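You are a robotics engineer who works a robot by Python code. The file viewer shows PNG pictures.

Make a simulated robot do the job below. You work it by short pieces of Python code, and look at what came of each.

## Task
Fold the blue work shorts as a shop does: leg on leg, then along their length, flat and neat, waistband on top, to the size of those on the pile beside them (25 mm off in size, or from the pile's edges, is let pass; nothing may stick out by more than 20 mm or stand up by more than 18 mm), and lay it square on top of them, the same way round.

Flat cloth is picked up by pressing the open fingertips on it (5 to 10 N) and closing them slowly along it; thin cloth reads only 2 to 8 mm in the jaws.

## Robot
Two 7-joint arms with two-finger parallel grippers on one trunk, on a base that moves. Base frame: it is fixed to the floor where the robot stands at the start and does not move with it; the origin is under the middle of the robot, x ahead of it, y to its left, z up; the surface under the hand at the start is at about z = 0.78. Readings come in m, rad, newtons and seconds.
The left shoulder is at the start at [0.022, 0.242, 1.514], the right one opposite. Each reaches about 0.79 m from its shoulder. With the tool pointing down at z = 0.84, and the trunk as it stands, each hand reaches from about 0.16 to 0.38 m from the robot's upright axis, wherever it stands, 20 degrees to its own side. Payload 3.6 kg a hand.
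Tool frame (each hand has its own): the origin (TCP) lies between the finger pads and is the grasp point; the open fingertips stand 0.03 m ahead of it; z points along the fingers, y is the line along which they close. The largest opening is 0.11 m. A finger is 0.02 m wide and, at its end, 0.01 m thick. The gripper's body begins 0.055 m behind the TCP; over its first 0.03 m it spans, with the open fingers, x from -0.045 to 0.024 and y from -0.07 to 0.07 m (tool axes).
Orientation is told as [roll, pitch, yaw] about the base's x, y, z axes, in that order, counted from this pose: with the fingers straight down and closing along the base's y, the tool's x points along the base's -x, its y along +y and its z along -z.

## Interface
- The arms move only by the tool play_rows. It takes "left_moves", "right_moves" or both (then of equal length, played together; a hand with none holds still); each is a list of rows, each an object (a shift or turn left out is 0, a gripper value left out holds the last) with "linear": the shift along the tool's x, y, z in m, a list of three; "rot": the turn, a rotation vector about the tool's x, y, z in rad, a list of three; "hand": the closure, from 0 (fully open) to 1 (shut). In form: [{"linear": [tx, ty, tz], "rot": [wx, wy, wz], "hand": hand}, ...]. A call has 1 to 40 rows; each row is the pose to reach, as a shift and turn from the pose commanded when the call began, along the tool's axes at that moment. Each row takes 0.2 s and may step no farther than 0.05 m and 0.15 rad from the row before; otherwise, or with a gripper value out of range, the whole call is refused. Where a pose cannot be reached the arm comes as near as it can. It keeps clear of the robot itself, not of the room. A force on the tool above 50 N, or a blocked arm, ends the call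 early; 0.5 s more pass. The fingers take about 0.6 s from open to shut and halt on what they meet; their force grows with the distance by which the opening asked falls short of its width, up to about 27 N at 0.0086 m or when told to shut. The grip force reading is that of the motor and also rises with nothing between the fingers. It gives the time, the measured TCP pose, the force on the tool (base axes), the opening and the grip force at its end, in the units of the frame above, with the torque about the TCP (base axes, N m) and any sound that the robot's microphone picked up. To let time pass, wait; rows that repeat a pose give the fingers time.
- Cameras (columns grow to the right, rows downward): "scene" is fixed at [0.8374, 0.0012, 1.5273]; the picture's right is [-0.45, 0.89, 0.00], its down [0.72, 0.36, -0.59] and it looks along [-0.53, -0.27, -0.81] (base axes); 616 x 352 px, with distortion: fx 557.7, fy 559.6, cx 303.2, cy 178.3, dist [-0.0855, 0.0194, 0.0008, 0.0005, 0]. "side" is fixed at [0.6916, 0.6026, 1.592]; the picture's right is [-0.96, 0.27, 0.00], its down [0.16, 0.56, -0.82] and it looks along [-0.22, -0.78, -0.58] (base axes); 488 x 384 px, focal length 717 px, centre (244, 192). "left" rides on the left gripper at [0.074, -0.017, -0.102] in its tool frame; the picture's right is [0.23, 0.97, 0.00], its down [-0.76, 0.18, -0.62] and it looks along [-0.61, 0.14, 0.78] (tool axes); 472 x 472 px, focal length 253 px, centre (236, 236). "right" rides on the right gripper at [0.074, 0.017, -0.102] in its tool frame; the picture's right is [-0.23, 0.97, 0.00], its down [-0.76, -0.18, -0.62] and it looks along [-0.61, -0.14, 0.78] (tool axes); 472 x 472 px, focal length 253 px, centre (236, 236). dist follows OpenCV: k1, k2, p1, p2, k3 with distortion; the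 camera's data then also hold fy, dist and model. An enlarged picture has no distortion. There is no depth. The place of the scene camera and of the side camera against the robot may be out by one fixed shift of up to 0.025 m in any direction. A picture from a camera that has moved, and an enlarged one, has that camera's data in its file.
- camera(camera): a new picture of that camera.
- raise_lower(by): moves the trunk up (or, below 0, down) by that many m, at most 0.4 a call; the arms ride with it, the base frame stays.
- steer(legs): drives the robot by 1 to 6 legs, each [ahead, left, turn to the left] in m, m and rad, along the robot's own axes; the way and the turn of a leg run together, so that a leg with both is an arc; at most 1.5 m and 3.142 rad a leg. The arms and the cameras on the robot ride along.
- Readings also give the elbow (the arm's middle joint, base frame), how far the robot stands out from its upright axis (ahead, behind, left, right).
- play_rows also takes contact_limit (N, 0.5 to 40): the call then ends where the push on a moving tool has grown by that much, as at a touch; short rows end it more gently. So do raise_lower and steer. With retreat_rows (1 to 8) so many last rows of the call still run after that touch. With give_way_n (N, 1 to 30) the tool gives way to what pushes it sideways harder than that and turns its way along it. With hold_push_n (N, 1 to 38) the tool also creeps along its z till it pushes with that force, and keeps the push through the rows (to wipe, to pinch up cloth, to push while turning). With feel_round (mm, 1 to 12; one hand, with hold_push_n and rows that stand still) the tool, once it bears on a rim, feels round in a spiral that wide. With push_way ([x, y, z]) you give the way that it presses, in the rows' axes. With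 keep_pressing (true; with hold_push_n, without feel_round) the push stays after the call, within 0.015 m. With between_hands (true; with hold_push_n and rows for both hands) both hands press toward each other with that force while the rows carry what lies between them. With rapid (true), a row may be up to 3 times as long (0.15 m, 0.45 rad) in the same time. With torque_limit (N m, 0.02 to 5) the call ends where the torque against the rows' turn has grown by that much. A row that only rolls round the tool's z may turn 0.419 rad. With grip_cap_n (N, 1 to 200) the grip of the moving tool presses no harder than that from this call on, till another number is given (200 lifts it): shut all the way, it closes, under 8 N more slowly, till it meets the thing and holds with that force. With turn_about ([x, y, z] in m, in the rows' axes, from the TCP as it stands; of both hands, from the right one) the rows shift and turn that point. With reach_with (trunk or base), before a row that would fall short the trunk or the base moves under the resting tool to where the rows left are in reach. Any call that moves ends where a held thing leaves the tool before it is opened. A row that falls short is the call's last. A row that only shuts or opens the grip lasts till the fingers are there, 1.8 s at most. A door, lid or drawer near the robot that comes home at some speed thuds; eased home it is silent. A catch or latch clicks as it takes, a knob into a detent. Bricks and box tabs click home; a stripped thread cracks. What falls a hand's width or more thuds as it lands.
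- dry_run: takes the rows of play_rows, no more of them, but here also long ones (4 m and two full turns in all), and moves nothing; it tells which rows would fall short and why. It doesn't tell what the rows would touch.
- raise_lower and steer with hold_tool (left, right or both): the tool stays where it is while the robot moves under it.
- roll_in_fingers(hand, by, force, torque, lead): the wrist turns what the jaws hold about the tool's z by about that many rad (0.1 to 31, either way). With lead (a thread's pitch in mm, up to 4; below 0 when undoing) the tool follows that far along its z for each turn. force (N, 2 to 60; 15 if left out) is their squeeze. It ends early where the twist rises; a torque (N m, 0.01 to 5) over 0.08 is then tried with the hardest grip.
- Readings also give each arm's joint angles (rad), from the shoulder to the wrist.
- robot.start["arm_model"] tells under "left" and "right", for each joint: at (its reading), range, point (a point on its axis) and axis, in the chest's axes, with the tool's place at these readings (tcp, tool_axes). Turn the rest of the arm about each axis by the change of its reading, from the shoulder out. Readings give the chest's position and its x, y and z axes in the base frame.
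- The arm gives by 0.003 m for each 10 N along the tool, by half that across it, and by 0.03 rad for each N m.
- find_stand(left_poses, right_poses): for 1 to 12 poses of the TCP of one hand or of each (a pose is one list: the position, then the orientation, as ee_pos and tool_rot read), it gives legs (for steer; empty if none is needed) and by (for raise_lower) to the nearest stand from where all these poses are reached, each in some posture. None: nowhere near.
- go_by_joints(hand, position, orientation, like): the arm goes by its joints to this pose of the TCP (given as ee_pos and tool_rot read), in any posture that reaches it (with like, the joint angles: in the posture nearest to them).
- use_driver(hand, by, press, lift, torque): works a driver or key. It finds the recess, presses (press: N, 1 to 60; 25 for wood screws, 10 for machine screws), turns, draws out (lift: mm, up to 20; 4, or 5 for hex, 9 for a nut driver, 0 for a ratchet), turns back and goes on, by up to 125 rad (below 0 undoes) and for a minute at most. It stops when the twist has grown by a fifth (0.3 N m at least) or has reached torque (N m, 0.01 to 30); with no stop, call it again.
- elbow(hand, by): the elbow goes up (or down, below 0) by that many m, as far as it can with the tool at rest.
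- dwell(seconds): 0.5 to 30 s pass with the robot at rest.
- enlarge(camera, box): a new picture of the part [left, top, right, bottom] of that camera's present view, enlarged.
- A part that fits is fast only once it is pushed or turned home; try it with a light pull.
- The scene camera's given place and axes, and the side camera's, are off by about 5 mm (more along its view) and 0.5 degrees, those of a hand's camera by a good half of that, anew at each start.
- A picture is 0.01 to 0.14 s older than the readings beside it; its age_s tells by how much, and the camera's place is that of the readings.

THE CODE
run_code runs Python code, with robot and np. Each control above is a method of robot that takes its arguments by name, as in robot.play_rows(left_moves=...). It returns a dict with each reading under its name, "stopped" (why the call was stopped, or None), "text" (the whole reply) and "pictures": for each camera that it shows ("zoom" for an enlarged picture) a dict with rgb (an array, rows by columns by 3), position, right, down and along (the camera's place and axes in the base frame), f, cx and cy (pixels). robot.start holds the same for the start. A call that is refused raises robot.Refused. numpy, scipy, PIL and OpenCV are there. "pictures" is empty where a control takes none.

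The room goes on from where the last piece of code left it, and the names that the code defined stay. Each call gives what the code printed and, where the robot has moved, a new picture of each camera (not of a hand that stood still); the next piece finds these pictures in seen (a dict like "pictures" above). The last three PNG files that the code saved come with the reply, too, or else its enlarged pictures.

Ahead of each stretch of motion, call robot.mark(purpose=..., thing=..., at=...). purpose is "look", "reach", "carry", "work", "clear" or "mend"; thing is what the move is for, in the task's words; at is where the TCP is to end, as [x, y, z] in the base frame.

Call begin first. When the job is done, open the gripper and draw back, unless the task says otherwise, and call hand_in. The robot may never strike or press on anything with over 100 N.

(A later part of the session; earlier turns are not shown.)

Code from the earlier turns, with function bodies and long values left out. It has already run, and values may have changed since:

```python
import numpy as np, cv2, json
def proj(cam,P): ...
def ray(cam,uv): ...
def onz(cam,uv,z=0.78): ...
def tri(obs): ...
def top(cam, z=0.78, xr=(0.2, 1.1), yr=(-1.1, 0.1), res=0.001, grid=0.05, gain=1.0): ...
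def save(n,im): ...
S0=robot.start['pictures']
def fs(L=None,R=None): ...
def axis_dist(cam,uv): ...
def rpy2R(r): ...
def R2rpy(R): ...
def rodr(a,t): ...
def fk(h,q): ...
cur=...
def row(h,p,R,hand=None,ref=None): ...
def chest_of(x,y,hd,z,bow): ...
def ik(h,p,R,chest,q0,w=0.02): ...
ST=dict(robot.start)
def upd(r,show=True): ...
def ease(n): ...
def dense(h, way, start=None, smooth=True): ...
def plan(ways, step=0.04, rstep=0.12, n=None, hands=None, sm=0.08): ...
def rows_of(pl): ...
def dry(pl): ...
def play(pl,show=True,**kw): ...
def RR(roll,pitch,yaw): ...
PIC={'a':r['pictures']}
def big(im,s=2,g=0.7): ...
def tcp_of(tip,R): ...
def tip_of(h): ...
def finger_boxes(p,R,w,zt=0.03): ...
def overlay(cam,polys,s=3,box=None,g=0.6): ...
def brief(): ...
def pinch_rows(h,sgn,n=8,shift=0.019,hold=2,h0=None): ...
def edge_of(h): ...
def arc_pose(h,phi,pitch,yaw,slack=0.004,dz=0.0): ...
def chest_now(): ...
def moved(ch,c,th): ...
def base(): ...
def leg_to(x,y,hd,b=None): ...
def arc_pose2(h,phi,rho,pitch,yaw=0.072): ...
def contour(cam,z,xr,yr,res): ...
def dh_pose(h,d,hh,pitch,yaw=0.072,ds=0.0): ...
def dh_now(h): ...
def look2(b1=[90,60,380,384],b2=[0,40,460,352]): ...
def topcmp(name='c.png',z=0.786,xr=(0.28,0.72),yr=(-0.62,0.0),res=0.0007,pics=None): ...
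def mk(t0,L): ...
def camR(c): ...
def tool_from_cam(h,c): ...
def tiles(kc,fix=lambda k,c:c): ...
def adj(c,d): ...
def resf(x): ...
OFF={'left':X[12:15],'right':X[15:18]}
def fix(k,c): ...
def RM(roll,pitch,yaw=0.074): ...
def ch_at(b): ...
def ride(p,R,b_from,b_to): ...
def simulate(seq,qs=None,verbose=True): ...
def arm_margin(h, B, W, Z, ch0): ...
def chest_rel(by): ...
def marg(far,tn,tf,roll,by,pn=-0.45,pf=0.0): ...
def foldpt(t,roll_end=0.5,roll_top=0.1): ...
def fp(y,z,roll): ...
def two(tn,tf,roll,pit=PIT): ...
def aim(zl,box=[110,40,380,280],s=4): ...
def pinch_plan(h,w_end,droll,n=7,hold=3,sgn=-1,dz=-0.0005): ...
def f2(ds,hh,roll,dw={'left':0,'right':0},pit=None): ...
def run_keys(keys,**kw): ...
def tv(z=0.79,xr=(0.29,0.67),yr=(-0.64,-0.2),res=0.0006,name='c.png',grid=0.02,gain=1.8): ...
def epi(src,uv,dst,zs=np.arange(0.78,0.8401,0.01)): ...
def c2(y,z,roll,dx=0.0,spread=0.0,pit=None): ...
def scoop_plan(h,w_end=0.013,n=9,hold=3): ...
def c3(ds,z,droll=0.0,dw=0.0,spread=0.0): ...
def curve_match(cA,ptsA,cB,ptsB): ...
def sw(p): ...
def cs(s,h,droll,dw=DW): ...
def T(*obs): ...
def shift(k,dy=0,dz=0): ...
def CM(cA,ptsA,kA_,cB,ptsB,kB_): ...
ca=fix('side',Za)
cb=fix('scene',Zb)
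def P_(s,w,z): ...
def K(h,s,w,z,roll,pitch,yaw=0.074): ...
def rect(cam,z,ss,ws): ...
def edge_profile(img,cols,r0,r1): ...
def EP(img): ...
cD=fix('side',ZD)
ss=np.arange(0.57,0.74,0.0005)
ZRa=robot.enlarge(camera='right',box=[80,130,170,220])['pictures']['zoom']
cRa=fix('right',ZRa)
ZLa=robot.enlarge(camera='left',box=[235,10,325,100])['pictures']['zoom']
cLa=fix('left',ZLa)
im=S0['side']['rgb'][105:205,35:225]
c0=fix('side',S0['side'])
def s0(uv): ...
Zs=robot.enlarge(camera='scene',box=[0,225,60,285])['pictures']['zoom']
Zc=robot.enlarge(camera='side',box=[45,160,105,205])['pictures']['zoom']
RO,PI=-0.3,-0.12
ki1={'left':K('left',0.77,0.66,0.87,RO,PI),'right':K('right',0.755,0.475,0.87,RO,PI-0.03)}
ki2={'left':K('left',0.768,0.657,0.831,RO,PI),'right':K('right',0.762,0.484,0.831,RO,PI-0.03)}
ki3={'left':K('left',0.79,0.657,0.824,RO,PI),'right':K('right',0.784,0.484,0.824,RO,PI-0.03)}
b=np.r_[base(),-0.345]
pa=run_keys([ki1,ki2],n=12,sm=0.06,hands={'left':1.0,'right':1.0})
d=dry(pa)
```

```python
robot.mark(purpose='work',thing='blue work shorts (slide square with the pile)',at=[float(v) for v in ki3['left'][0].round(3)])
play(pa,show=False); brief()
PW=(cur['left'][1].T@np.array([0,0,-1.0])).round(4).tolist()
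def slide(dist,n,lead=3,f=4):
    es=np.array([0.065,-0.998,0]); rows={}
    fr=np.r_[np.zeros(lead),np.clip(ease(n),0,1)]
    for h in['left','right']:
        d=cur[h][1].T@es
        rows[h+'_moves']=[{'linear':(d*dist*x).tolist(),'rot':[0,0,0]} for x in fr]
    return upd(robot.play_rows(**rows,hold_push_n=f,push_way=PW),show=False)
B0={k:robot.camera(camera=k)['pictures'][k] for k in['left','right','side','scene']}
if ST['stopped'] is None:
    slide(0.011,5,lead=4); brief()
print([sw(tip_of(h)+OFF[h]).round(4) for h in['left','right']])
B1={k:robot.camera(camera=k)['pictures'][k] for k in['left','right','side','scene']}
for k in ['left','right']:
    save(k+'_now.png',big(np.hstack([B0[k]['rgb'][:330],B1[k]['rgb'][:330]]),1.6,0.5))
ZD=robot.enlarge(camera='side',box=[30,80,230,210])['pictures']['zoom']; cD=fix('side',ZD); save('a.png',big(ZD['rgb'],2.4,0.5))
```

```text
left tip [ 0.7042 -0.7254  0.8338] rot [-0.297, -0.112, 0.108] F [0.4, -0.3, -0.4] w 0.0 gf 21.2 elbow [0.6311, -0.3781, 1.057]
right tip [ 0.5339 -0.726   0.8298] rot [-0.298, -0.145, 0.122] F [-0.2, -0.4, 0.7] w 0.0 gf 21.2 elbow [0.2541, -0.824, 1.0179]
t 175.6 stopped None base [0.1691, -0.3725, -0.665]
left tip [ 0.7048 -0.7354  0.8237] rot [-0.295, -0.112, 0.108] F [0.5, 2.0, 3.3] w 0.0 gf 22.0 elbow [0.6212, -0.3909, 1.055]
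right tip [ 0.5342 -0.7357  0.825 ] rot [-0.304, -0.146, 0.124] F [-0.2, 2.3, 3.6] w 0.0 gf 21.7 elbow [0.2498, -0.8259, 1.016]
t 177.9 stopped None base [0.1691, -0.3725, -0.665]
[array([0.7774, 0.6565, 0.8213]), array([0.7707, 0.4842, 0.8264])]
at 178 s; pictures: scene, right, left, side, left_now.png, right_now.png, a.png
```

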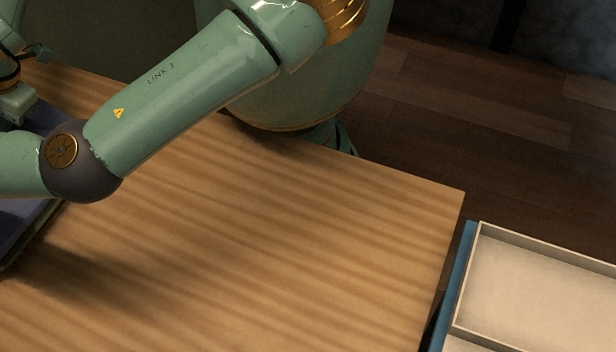

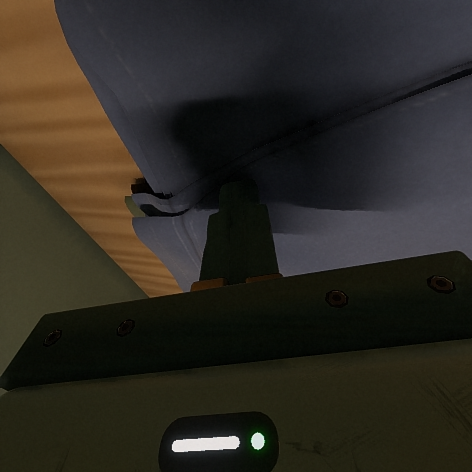

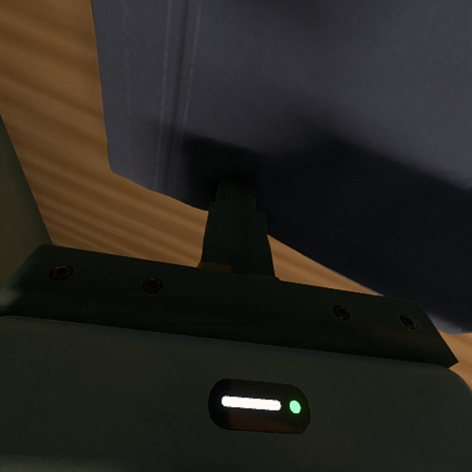

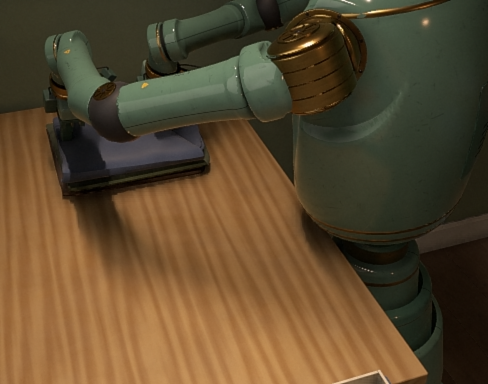

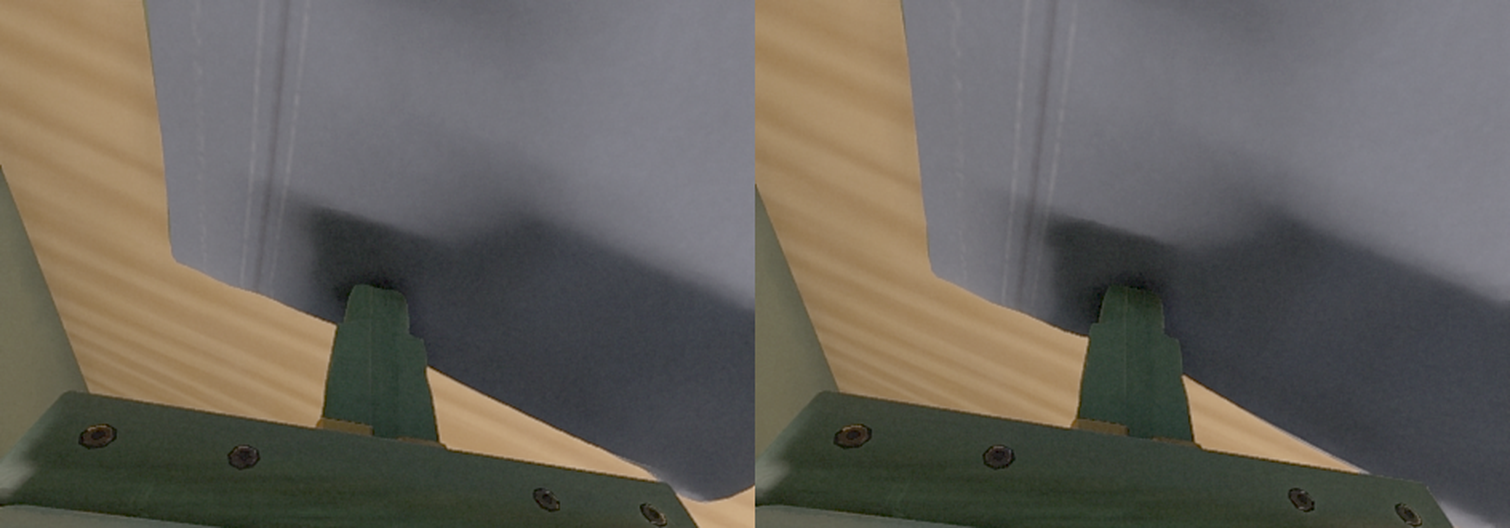

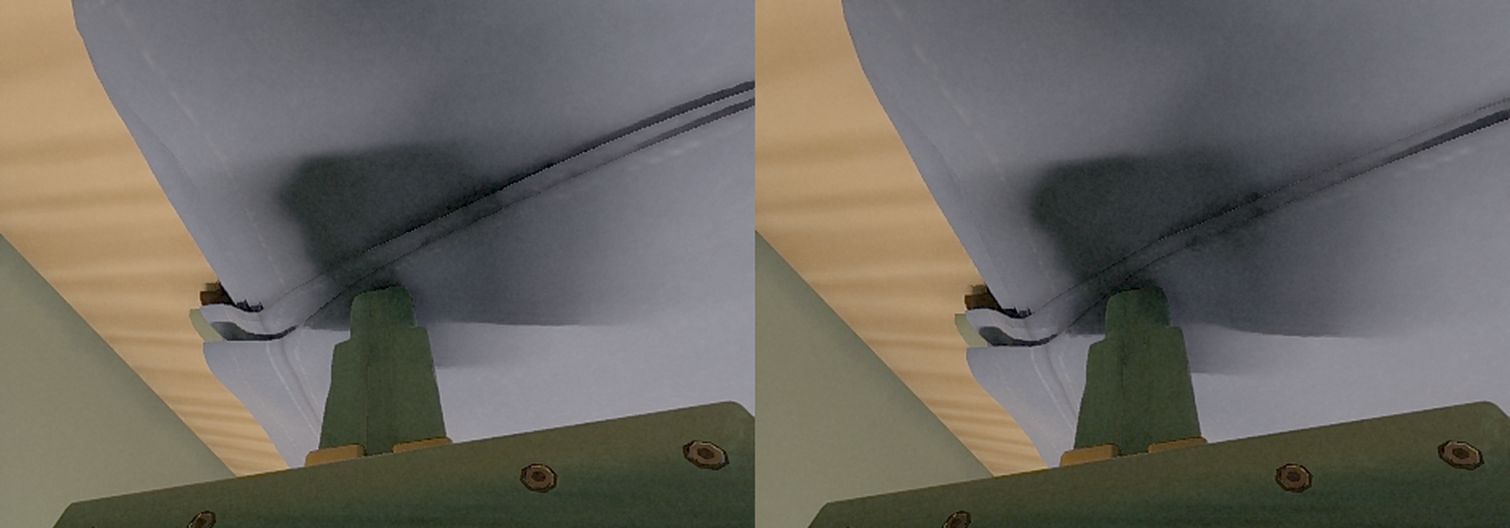

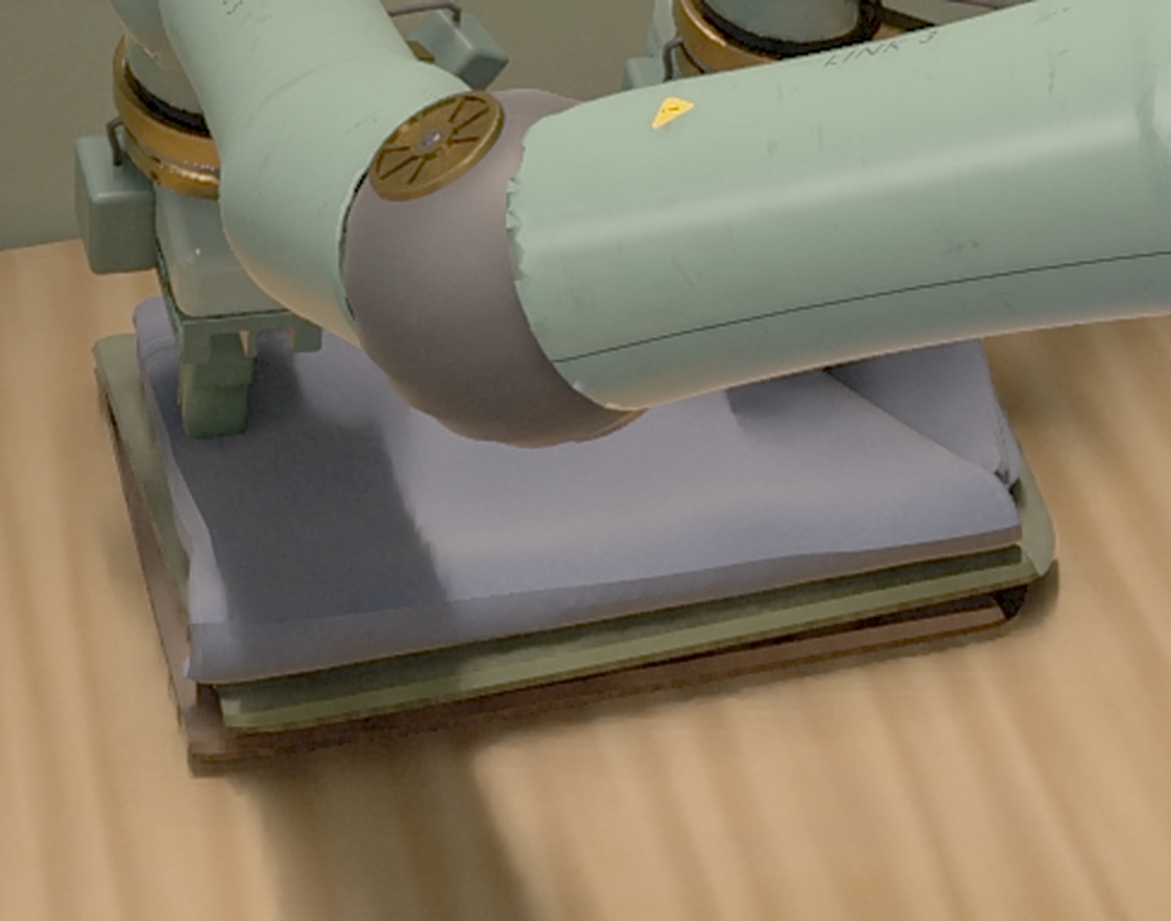

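```python
ZRa=robot.enlarge(camera='right',box=[100,140,220,260])['pictures']['zoom']; cRa=fix('right',ZRa); save('a.png',big(ZRa['rgb'],2,0.42))
for B in (B0,B1):
    cl=fix('left',B['left']); f=B['left']['rgb'].astype(float); m=cv2.GaussianBlur((f[...,2]-f[...,0])/(f.sum(2)+1),(0,0),0.8)
    o=[]
    for r in (20,80,140):
        g=np.gradient(m[r,60:140]); i=int(np.argmax(g)); o.append(sw(onz(cl,np.array([60+i,r],float),0.831)).round(4)[:2].tolist())
    cr=fix('right',B['right']); f=B['right']['rgb'].astype(float); m=cv2.GaussianBlur((f[...,2]-f[...,0])/(f.sum(2)+1),(0,0),0.8)
    o2=[]
    for r,z in ((80,0.817),(120,0.817),(160,0.817),(240,0.836)):
        g=np.gradient(m[r,40:190]); i=int(np.argmax(g)); o2.append(sw(onz(cr,np.array([40+i,r],float),z)).round(4)[:2].tolist())
    print('band far',o,'hem/band near',o2)
Zs=robot.enlarge(camera='scene',box=[0,120,140,285])['pictures']['zoom']; cs_=fix('scene',Zs)
Zd=robot.enlarge(camera='side',box=[55,135,215,200])['pictures']['zoom']; cd_=fix('side',Zd); save('b.png',big(Zd['rgb'],2.4,0.45))
def fold_tan(cd_):
    out=[]
    for w in (0.44,0.48,0.52,0.58,0.63,0.66):
        ws=np.arange(w-0.004,w+0.004,0.0005)
        im=rect(cd_,0.81,ss,ws).mean(1); rg=(im[:,2]-im[:,1])/(im.sum(1)+1)
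        i=np.argmax(np.gradient(cv2.GaussianBlur(rg[:,None],(0,0),1.5)[:,0])[40:160])+40; out.append(round(float(ss[i]),4))
    return out
print(fold_tan(cd_))
```

```text
band far [[0.8526, 0.5952], [0.8529, 0.6195], [0.8539, 0.6526]] hem/band near [[0.8371, 0.416], [0.8384, 0.4373], [0.8376, 0.4644], [0.8533, 0.526]]
band far [[0.8537, 0.5928], [0.8544, 0.6152], [0.8547, 0.6453]] hem/band near [[0.8372, 0.4155], [0.8379, 0.4358], [0.8372, 0.4617], [0.8559, 0.5199]]
[0.625, 0.6255, 0.6255, 0.6265, 0.628, 0.6285]
at 178 s; pictures: a.png, b.png
```

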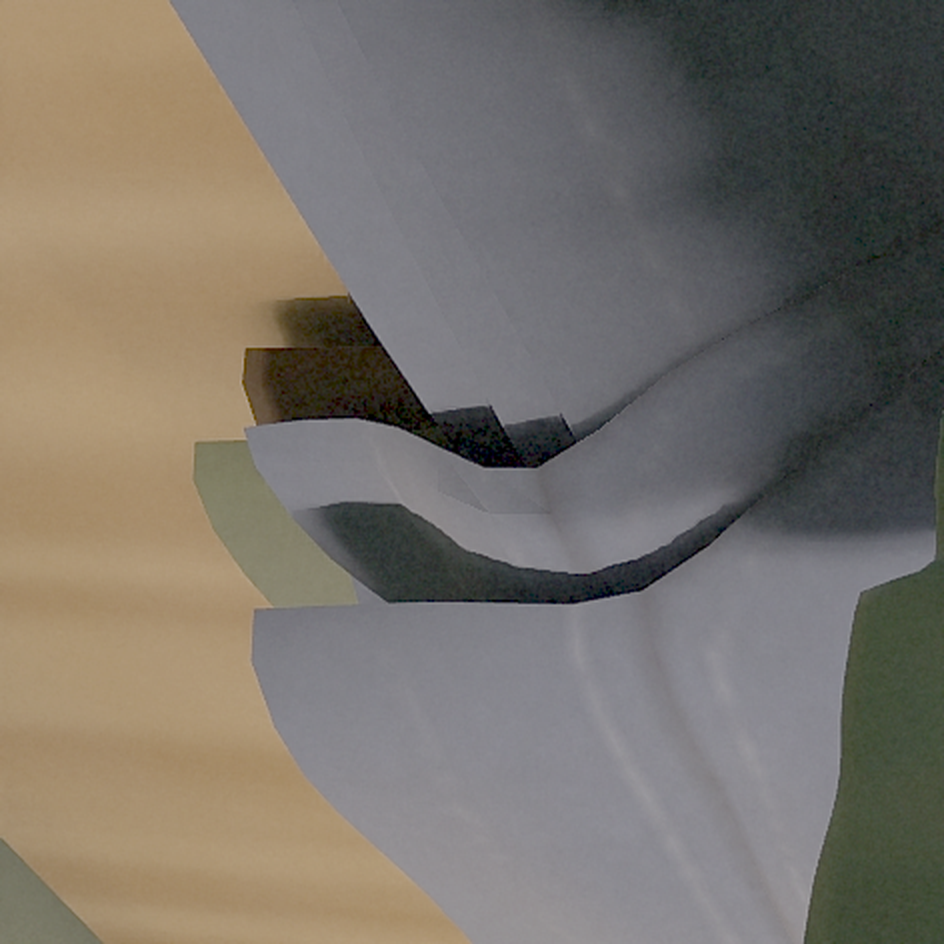

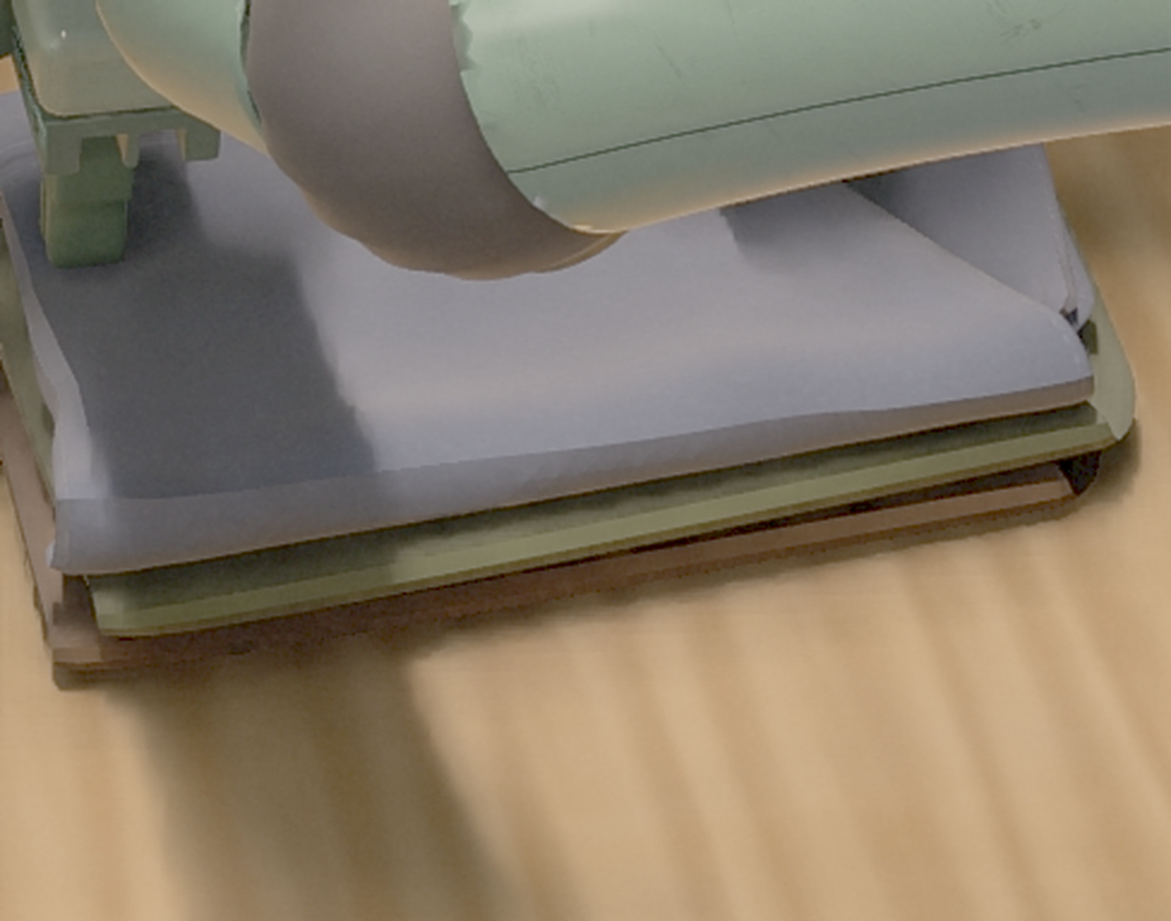

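```python
kj1={'left':K('left',0.785,0.657,0.856,-0.38,-0.12),'right':K('right',0.776,0.487,0.86,-0.22,-0.18)}
kj2={'left':K('left',0.824,0.658,0.862,-0.58,-0.12),'right':K('right',0.82,0.513,0.864,-0.02,-0.28)}
kj3={'left':K('left',0.831,0.658,0.829,-0.6,-0.12),'right':K('right',0.826,0.516,0.831,0.0,-0.28)}
kj4={'left':K('left',0.853,0.658,0.821,-0.6,-0.12),'right':K('right',0.846,0.516,0.824,0.0,-0.28)}
b=np.r_[base(),-0.345]
simulate([('now',b,cur),('1',b,kj1),('2',b,kj2),('3',b,kj3),('4',b,kj4)]);
pa=run_keys([kj1,kj2,kj3],n=9,sm=0.06); d=dry(pa); print(d)
print(dry(run_keys([kj1,kj2,kj3,kj4],n=12,sm=0.06)))
for (p,R,_),(q,Q,_) in list(zip(pa['left'],pa['right'])):
    c=p+R@np.array([0.08,-0.017,-0.105]); l=Q.T@(c-q); print(l.round(3))
```

```text
now   left  err 0.0000 dist 0.552 elbow [ 0.62 -0.39  1.05] ymin -0.39 zmin 1.05 wrist(chest) [ 0.54  0.07 -0.05] q [ 1.33  0.16 -1.29  1.03  1.43 -1.48  2.01]
now   right err 0.0000 dist 0.442 elbow [ 0.25 -0.83  1.02] ymin -0.83 zmin 1.02 wrist(chest) [ 0.4  -0.03 -0.08] q [ 1.19  0.3  -1.34  1.69  1.44 -2.1   1.21]
1     left  err 0.0001 dist 0.536 elbow [ 0.63 -0.38  1.06] ymin -0.39 zmin 1.06 wrist(chest) [ 0.53  0.08 -0.03] q [ 1.35  0.22 -1.26  1.14  1.43 -1.46  2.06]
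1     right err 0.0001 dist 0.435 elbow [ 0.25 -0.84  1.03] ymin -0.84 zmin 1.02 wrist(chest) [ 0.41 -0.05 -0.04] q [ 1.23  0.34 -1.27  1.72  1.55 -2.1   1.19]
2     left  err 0.0000 dist 0.540 elbow [ 0.63 -0.38  1.05] ymin -0.38 zmin 1.05 wrist(chest) [ 0.53  0.08 -0.04] q [ 1.31  0.2  -1.22  1.12  1.28 -1.21  1.97]
2     right err 0.0000 dist 0.469 elbow [ 0.23 -0.85  1.02] ymin -0.85 zmin 1.02 wrist(chest) [ 0.47 -0.12 -0.02] q [ 1.18  0.39 -1.08  1.56  1.55 -1.85  0.81]
3     left  err 0.0000 dist 0.552 elbow [ 0.61 -0.39  1.04] ymin -0.39 zmin 1.04 wrist(chest) [ 0.54  0.08 -0.07] q [ 1.26  0.16 -1.23  1.02  1.22 -1.09  1.9 ]
3     right err 0.0000 dist 0.484 elbow [ 0.22 -0.84  1.01] ymin -0.85 zmin 1.01 wrist(chest) [ 0.48 -0.12 -0.05] q [ 1.13  0.37 -1.07  1.47  1.48 -1.75  0.71]
4     left  err 0.0000 dist 0.572 elbow [ 0.6  -0.41  1.04] ymin -0.41 zmin 1.04 wrist(chest) [ 0.56  0.06 -0.08] q [ 1.28  0.06 -1.22  0.83  1.24 -1.03  1.79]
4     right err 0.0001 dist 0.494 elbow [ 0.22 -0.84  1.01] ymin -0.84 zmin 1.01 wrist(chest) [ 0.5  -0.14 -0.06] q [ 1.12  0.38 -1.05  1.41  1.47 -1.72  0.63]
every row is in reach
every row is in reach
[-0.093 -0.025 -0.077]
[-0.093 -0.018 -0.077]
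[-0.092 -0.007 -0.077]
[-0.088  0.008 -0.076]
[-0.084  0.023 -0.074]
[-0.079  0.038 -0.07 ]
[-0.076  0.043 -0.068]
[-0.075  0.045 -0.068]
[-0.074  0.046 -0.067]
at 178 s; pictures: scene, side
```

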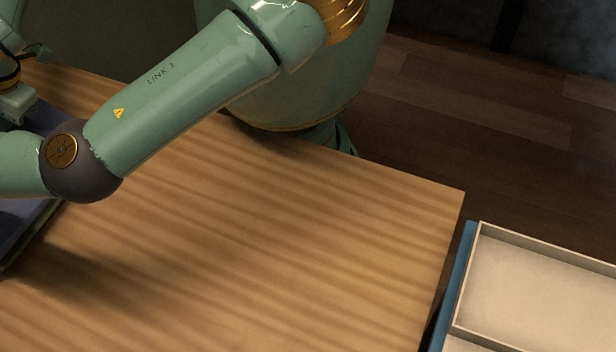

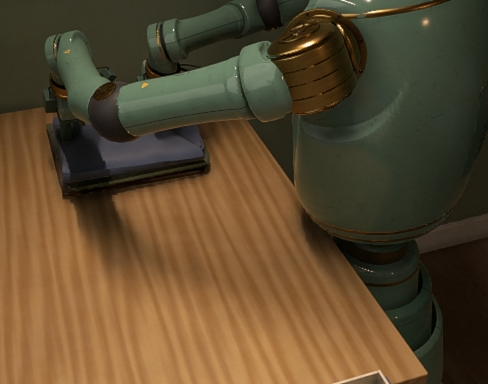

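```python
robot.mark(purpose='work',thing='blue work shorts (draw waistband level with the pile)',at=[float(v) for v in kj4['left'][0].round(3)])
play(pa,show=False); brief()
def slide2(dist,n,lead=3,f=4):
    es=np.array([0.065,-0.998,0]); rows={}
    fr=np.r_[np.zeros(lead),np.clip(ease(n),0,1)]
    for h in['left','right']:
        d=cur[h][1].T@es
        rows[h+'_moves']=[{'linear':(d*dist*x).tolist(),'rot':[0,0,0]} for x in fr]
    return upd(robot.play_rows(**rows,hold_push_n=f),show=False)
B0={k:robot.camera(camera=k)['pictures'][k] for k in['left','right','side','scene']}
if ST['stopped'] is None:
    slide2(0.019,6,lead=4); brief()
print([sw(tip_of(h)+OFF[h]).round(4) for h in['left','right']])
B1={k:robot.camera(camera=k)['pictures'][k] for k in['left','right','side','scene']}
for k in ['left','right']:
    save(k+'_now.png',big(np.hstack([B0[k]['rgb'][:330],B1[k]['rgb'][:330]]),1.6,0.5))
ZD=robot.enlarge(camera='side',box=[30,80,230,210])['pictures']['zoom']; cD=fix('side',ZD); save('a.png',big(ZD['rgb'],2.4,0.5))
```

```text
left tip [ 0.71   -0.7894  0.8308] rot [-0.602, -0.101, 0.141] F [0.8, -0.8, 0.1] w 0.0 gf 21.0 elbow [0.614, -0.386, 1.0351]
right tip [ 0.5698 -0.7898  0.8289] rot [0.002, -0.281, 0.07] F [-0.2, 0.2, 0.9] w 0.0 gf 21.1 elbow [0.2241, -0.841, 1.012]
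t 180.1 stopped None base [0.1691, -0.3725, -0.665]
left tip [ 0.7124 -0.8111  0.8265] rot [-0.602, -0.101, 0.141] F [0.7, -0.9, -0.3] w 0.0 gf 20.8 elbow [0.598, -0.414, 1.042]
right tip [ 0.5722 -0.8084  0.8239] rot [0.002, -0.281, 0.068] F [-0.7, 1.3, 2.0] w 0.0 gf 21.5 elbow [0.224, -0.8418, 1.0118]
t 182.6 stopped None base [0.1691, -0.3725, -0.665]
[array([0.8534, 0.6591, 0.8241]), array([0.8457, 0.5173, 0.8253])]
at 183 s; pictures: scene, right, left, side, left_now.png, right_now.png, a.png
```

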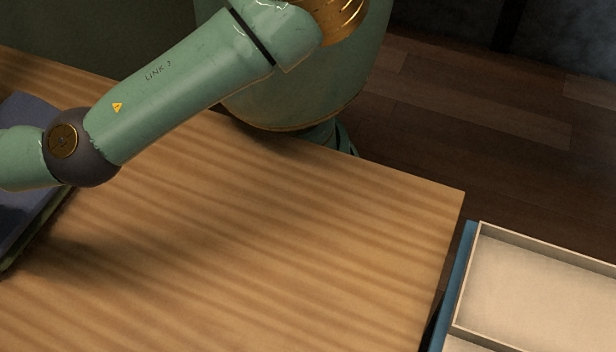

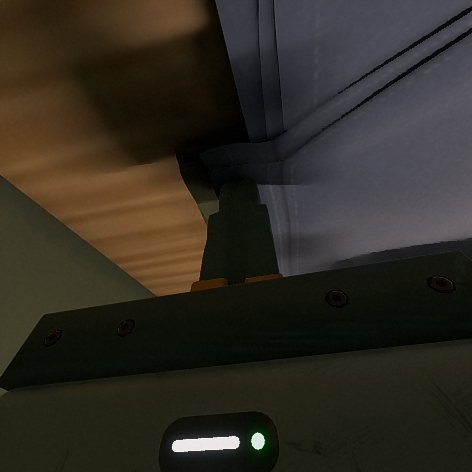

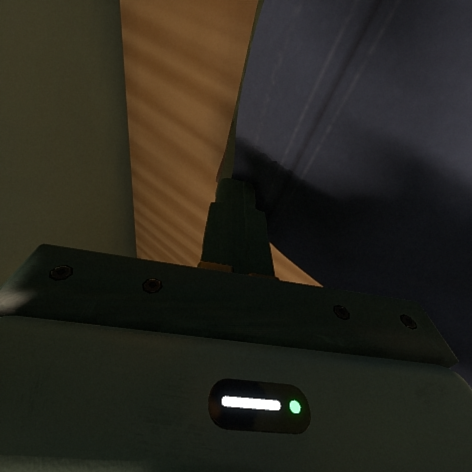

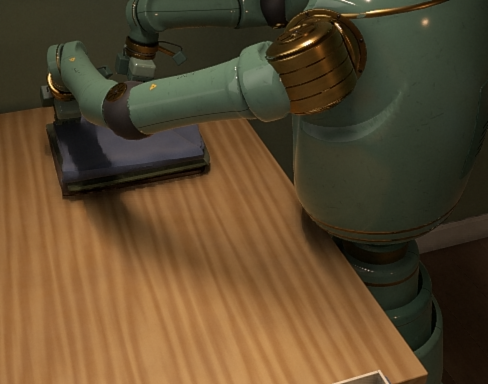

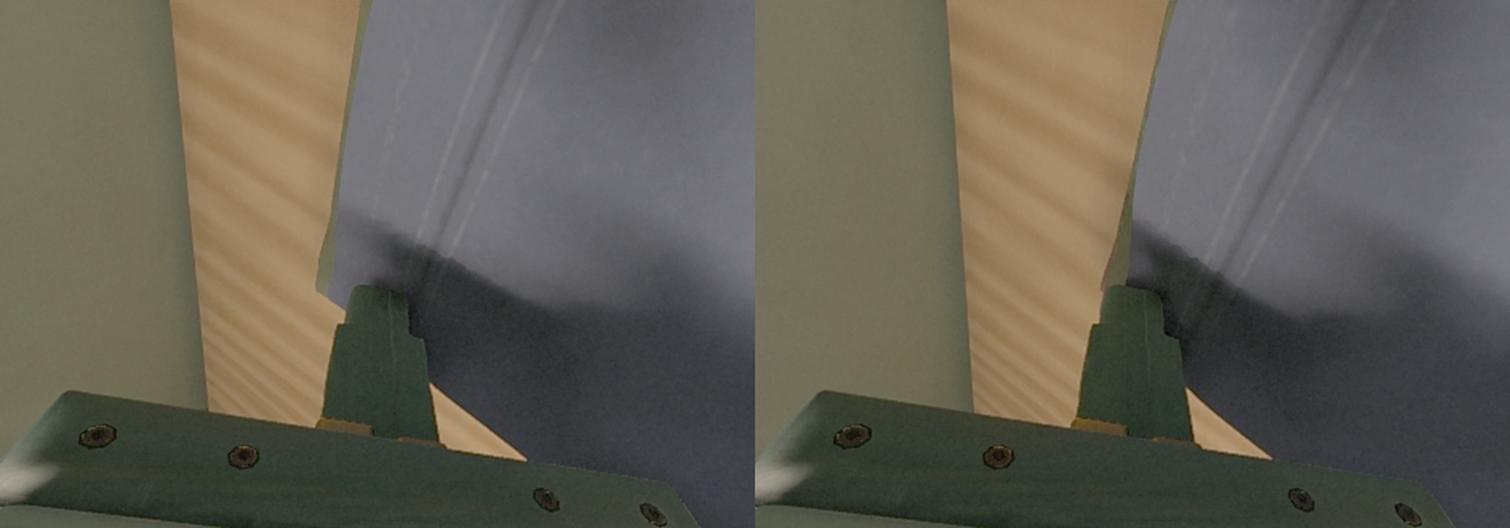

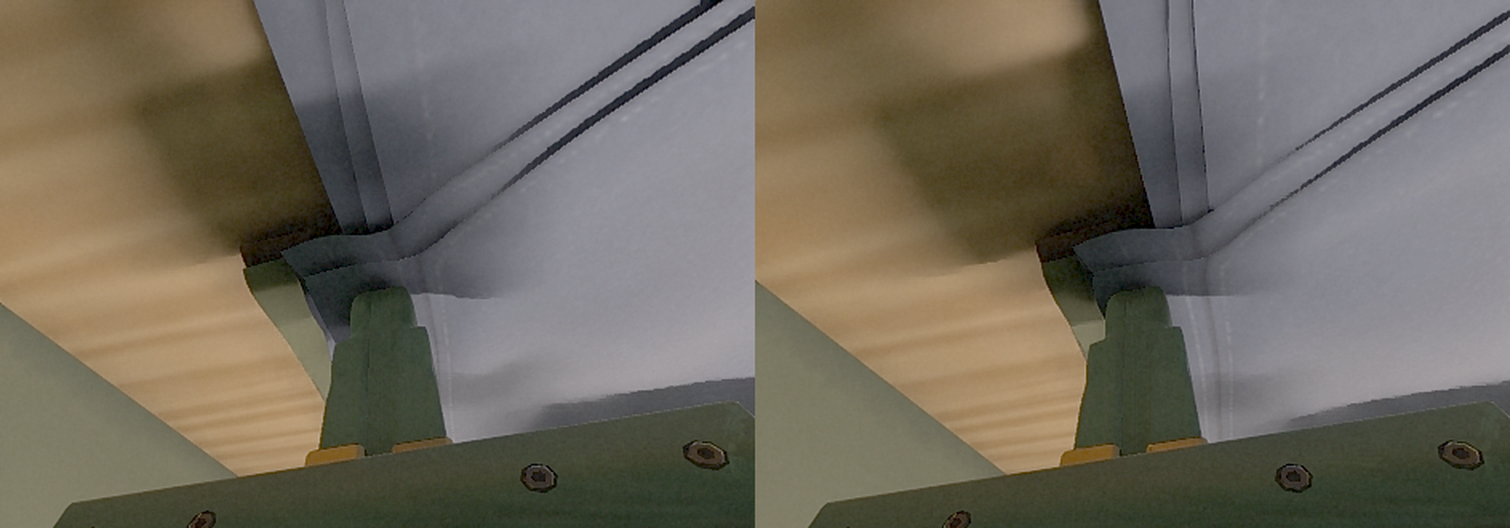

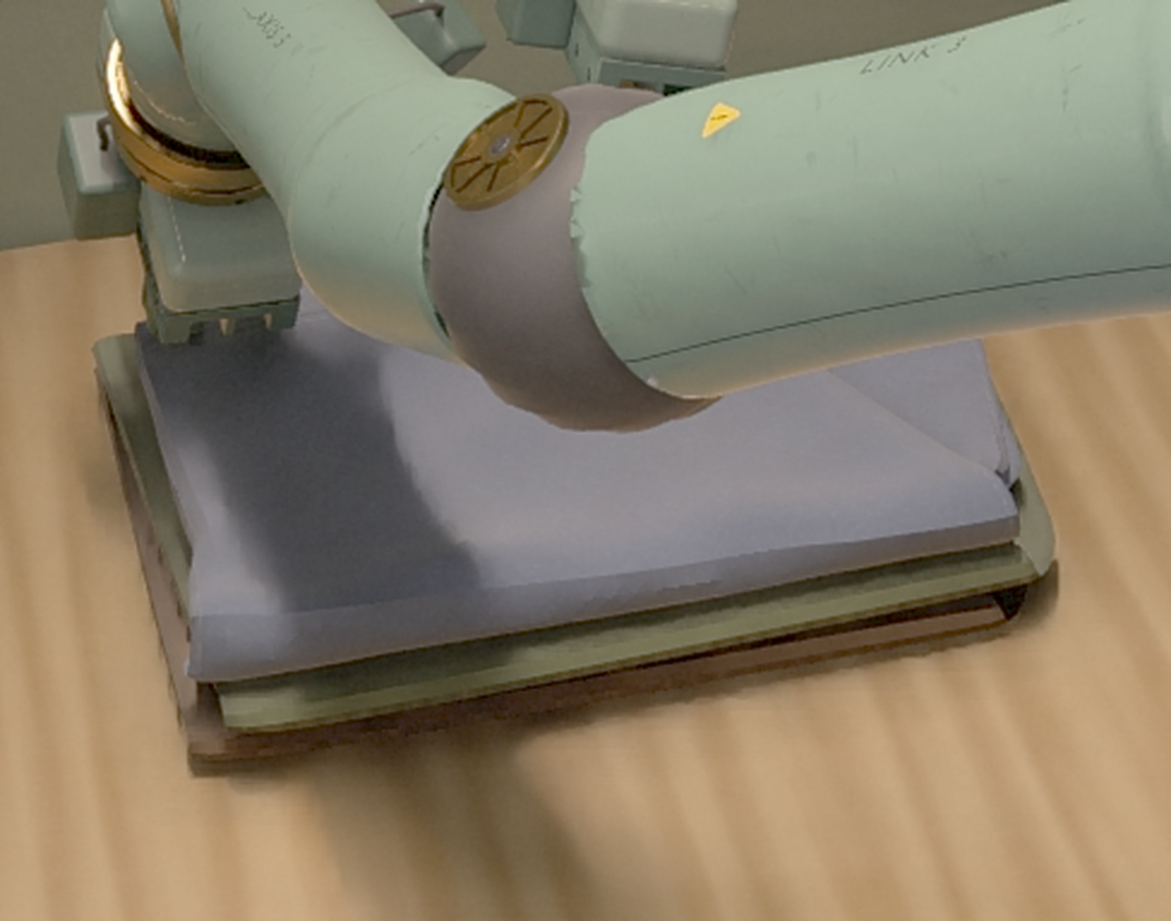

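```python
ZRa=robot.enlarge(camera='right',box=[150,100,310,260])['pictures']['zoom']; cRa=fix('right',ZRa); save('a.png',big(ZRa['rgb'],2,0.4))
ZLa=robot.enlarge(camera='left',box=[150,0,350,200])['pictures']['zoom']; cLa=fix('left',ZLa); save('b.png',big(ZLa['rgb'],2,0.42))
Zd=robot.enlarge(camera='side',box=[55,135,215,200])['pictures']['zoom']; cd_=fix('side',Zd)
print(fold_tan(cd_)); print(ST['text'])
```

```text
[0.6275, 0.6275, 0.6265, 0.628, 0.6295, 0.63]
t: 182.6
left_ee_pos: [0.7075, -0.7946, 0.8511]
left_tool_rot: [-0.602, -0.101, 0.141]
left_contact_force: [0.7, -0.9, -0.3]
left_wrist_torque: [0.07, 0.07, -0.03]
left_gripper_width: 0.0
left_finger_force: 20.8
left_joint angles: [1.278, 0.061, -1.203, 0.846, 1.225, -1.051, 1.801]
left_elbow: [0.598, -0.414, 1.042]
right_ee_pos: [0.5639, -0.809, 0.8527]
right_tool_rot: [0.002, -0.281, 0.068]
right_contact_force: [-0.7, 1.3, 2.0]
right_wrist_torque: [0.04, 0.0, 0.0]
right_gripper_width: 0.0
right_finger_force: 21.5
right_joint angles: [1.133, 0.38, -1.061, 1.415, 1.475, -1.716, 0.641]
right_elbow: [0.224, -0.8418, 1.0118]
left joints allow a turn about the tool's z of: [4.887, -1.222]
right joints allow a turn about the tool's z of: [2.443, -3.665]
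trunk travel left (down, up): [-0.285, 0.478]
robot x, y, heading: [0.1691, -0.3725, -0.665]
stands out: [0.71, 0.3, 0.31, 0.41]
chest position: [0.2134, -0.4098, 1.1724]
chest axes: [[0.778, -0.6073, -0.161], [0.6153, 0.7883, -0.0001], [0.127, -0.099, 0.987]]
at 183 s; pictures: a.png, b.png
```

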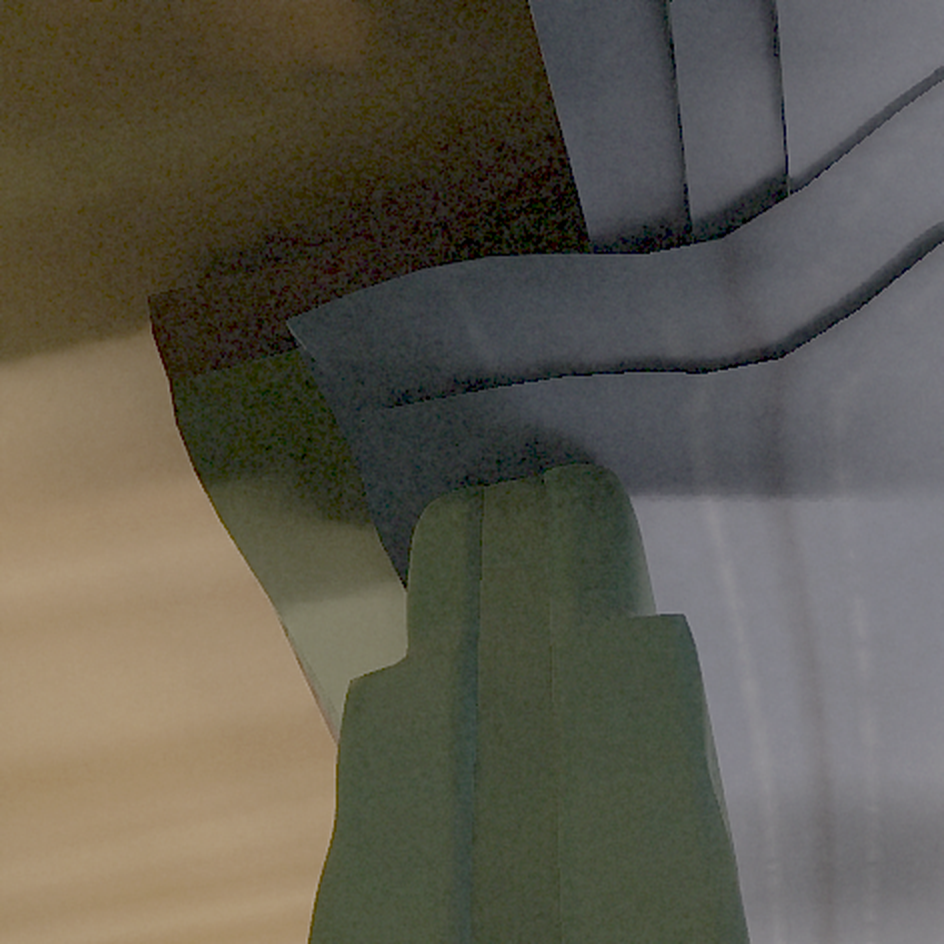

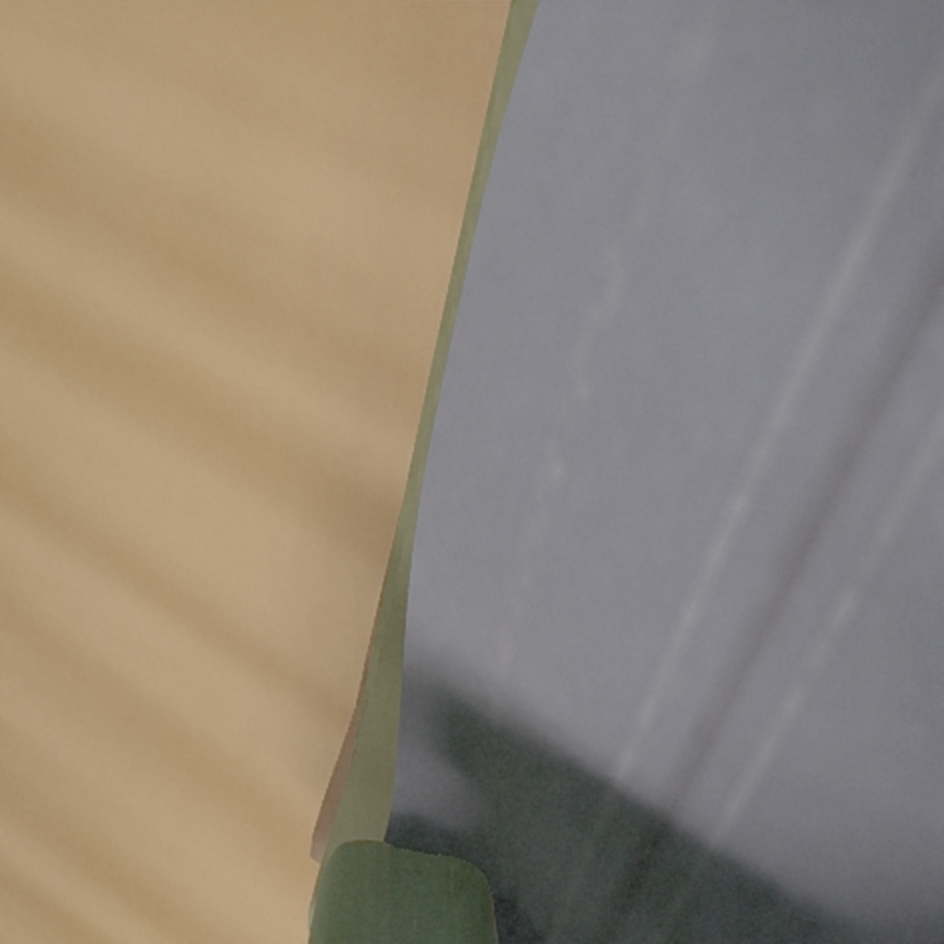

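```python
for n,cam,uv,zs in [('olive near',cRa,(170,378),(0.80,0.805)),('brown near',cRa,(148,297),(0.785,0.79)),('blue lower near',cRa,(287,322),(0.817,0.822)),('blue top near',cRa,(345,420),(0.82,0.825)),('blue top near seam',cRa,(780,355),(0.828,0.833)),
                    ('outer hem',cRa,(570,150),(0.815,0.82)),('mid line',cRa,(680,150),(0.818,0.822)),('inner hem',cRa,(783,100),(0.82,0.825)),
                    ('olive far',cLa,(345,770),(0.80,0.805)),('olive mid',cLa,(512,0),(0.80,0.805)),('blue far',cLa,(390,820),(0.818,0.823)),('blue',cLa,(425,470),(0.825,0.83)),('blue mid',cLa,(540,0),(0.826,0.831)),('seam',cLa,(685,790),(0.826,0.831))]:
    print(n,[sw(onz(cam,np.array(uv)/2,z)).round(4).tolist() for z in zs])
```

```text
olive near [[0.8784, 0.5041, 0.8], [0.8766, 0.5005, 0.805]]
brown near [[0.882, 0.5038, 0.785], [0.8802, 0.5006, 0.79]]
blue lower near [[0.8597, 0.4889, 0.817], [0.8584, 0.4855, 0.822]]
blue top near [[0.8573, 0.4985, 0.82], [0.856, 0.4945, 0.825]]
blue top near seam [[0.8177, 0.4953, 0.828], [0.8183, 0.4911, 0.833]]
outer hem [[0.832, 0.4803, 0.815], [0.8319, 0.4773, 0.82]]
mid line [[0.8232, 0.4808, 0.818], [0.8234, 0.4783, 0.822]]
inner hem [[0.8149, 0.4774, 0.82], [0.8156, 0.4744, 0.825]]
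olive far [[0.8818, 0.6585, 0.8], [0.8787, 0.6551, 0.805]]
olive mid [[0.8823, 0.5744, 0.8], [0.8792, 0.5742, 0.805]]
blue far [[0.8627, 0.6492, 0.818], [0.86, 0.6457, 0.823]]
blue [[0.865, 0.6075, 0.825], [0.862, 0.6057, 0.83]]
blue mid [[0.8638, 0.5728, 0.826], [0.8608, 0.5726, 0.831]]
seam [[0.8277, 0.6226, 0.826], [0.8264, 0.6201, 0.831]]
at 183 s; pictures: none, as the robot has not moved
```

```python
kk1={'left':K('left',0.845,0.659,0.848,-0.57,-0.12),'right':K('right',0.84,0.515,0.85,0.0,-0.28)}
kk2={'left':K('left',0.822,0.66,0.85,-0.5,-0.12),'right':K('right',0.816,0.513,0.852,0.0,-0.28)}
kk3={'left':K('left',0.818,0.66,0.827,-0.48,-0.12),'right':K('right',0.812,0.513,0.831,0.0,-0.28)}
kk4={'left':K('left',0.836,0.66,0.821,-0.48,-0.12),'right':K('right',0.826,0.513,0.825,0.0,-0.28)}
b=np.r_[base(),-0.345]
simulate([('now',b,cur),('3',b,kk3),('4',b,kk4)]);
pa=run_keys([kk1,kk2,kk3],n=7,sm=0.07); d=dry(run_keys([kk1,kk2,kk3,kk4],n=10,sm=0.06)); print(d)
(p,R,_),(q,Q,_)=pa['left'][-1],pa['right'][-1]; print((Q.T@(p+R@np.array([0.08,-0.017,-0.105])-q)).round(3))
if d.startswith('every row'):
    robot.mark(purpose='work',thing='blue work shorts (draw waistband level with the pile)',at=[float(v) for v in kk4['left'][0].round(3)])
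    play(pa,show=False); brief()
    B0={k:robot.camera(camera=k)['pictures'][k] for k in['left','right']}
    if ST['stopped'] is None:
        slide2(0.014,6,lead=5,f=9); brief()
    print([sw(tip_of(h)+OFF[h]).round(4) for h in['left','right']])
    B1={k:robot.camera(camera=k)['pictures'][k] for k in['left','right']}
    for k in ['left','right']:
        save(k+'_now.png',big(np.hstack([B0[k]['rgb'][:330],B1[k]['rgb'][:330]]),1.6,0.5))
    ZD=robot.enlarge(camera='side',box=[30,80,230,210])['pictures']['zoom']; cD=fix('side',ZD); save('a.png',big(ZD['rgb'],2.4,0.5))
```

```text
now   left  err 0.0001 dist 0.572 elbow [ 0.6  -0.41  1.04] ymin -0.41 zmin 1.04 wrist(chest) [ 0.56  0.06 -0.08] q [ 1.28  0.06 -1.2   0.84  1.23 -1.05  1.79]
now   right err 0.0000 dist 0.494 elbow [ 0.22 -0.84  1.01] ymin -0.84 zmin 1.01 wrist(chest) [ 0.5  -0.13 -0.06] q [ 1.13  0.38 -1.06  1.41  1.47 -1.71  0.64]
3     left  err 0.0000 dist 0.557 elbow [ 0.61 -0.4   1.04] ymin -0.41 zmin 1.04 wrist(chest) [ 0.55  0.07 -0.06] q [ 1.29  0.14 -1.22  0.98  1.29 -1.25  1.91]
3     right err 0.0001 dist 0.475 elbow [ 0.22 -0.84  1.01] ymin -0.84 zmin 1.01 wrist(chest) [ 0.47 -0.11 -0.06] q [ 1.12  0.38 -1.09  1.52  1.48 -1.76  0.76]
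4     left  err 0.0000 dist 0.574 elbow [ 0.6  -0.42  1.05] ymin -0.42 zmin 1.04 wrist(chest) [ 0.56  0.06 -0.07] q [ 1.31  0.05 -1.21  0.82  1.29 -1.2   1.83]
4     right err 0.0000 dist 0.482 elbow [ 0.22 -0.84  1.01] ymin -0.84 zmin 1.01 wrist(chest) [ 0.48 -0.12 -0.06] q [ 1.12  0.38 -1.08  1.48  1.47 -1.73  0.71]
every row is in reach
[-0.08   0.031 -0.07 ]
left tip [ 0.7103 -0.7761  0.8287] rot [-0.485, -0.105, 0.129] F [0.9, -1.0, 0.2] w 0.0 gf 20.9 elbow [0.613, -0.3949, 1.0421]
right tip [ 0.5654 -0.7761  0.8295] rot [0.0, -0.281, 0.077] F [-0.1, -0.3, 0.8] w 0.0 gf 21.0 elbow [0.2231, -0.841, 1.01]
t 184.4 stopped None base [0.1691, -0.3726, -0.665]
left tip [ 0.7132 -0.7919  0.8253] rot [-0.485, -0.105, 0.131] F [1.2, 2.1, 5.2] w 0.0 gf 20.9 elbow [0.598, -0.4171, 1.0481]
right tip [ 0.5694 -0.7874  0.8234] rot [0.005, -0.285, 0.077] F [-0.9, 3.2, 8.4] w 0.0 gf 22.0 elbow [0.2241, -0.84, 1.009]
t 186.9 stopped None base [0.1691, -0.3725, -0.665]
[array([0.8343, 0.6612, 0.8229]), array([0.8246, 0.5159, 0.8248])]
at 187 s; pictures: scene, right, left, side, left_now.png, right_now.png, a.png
```

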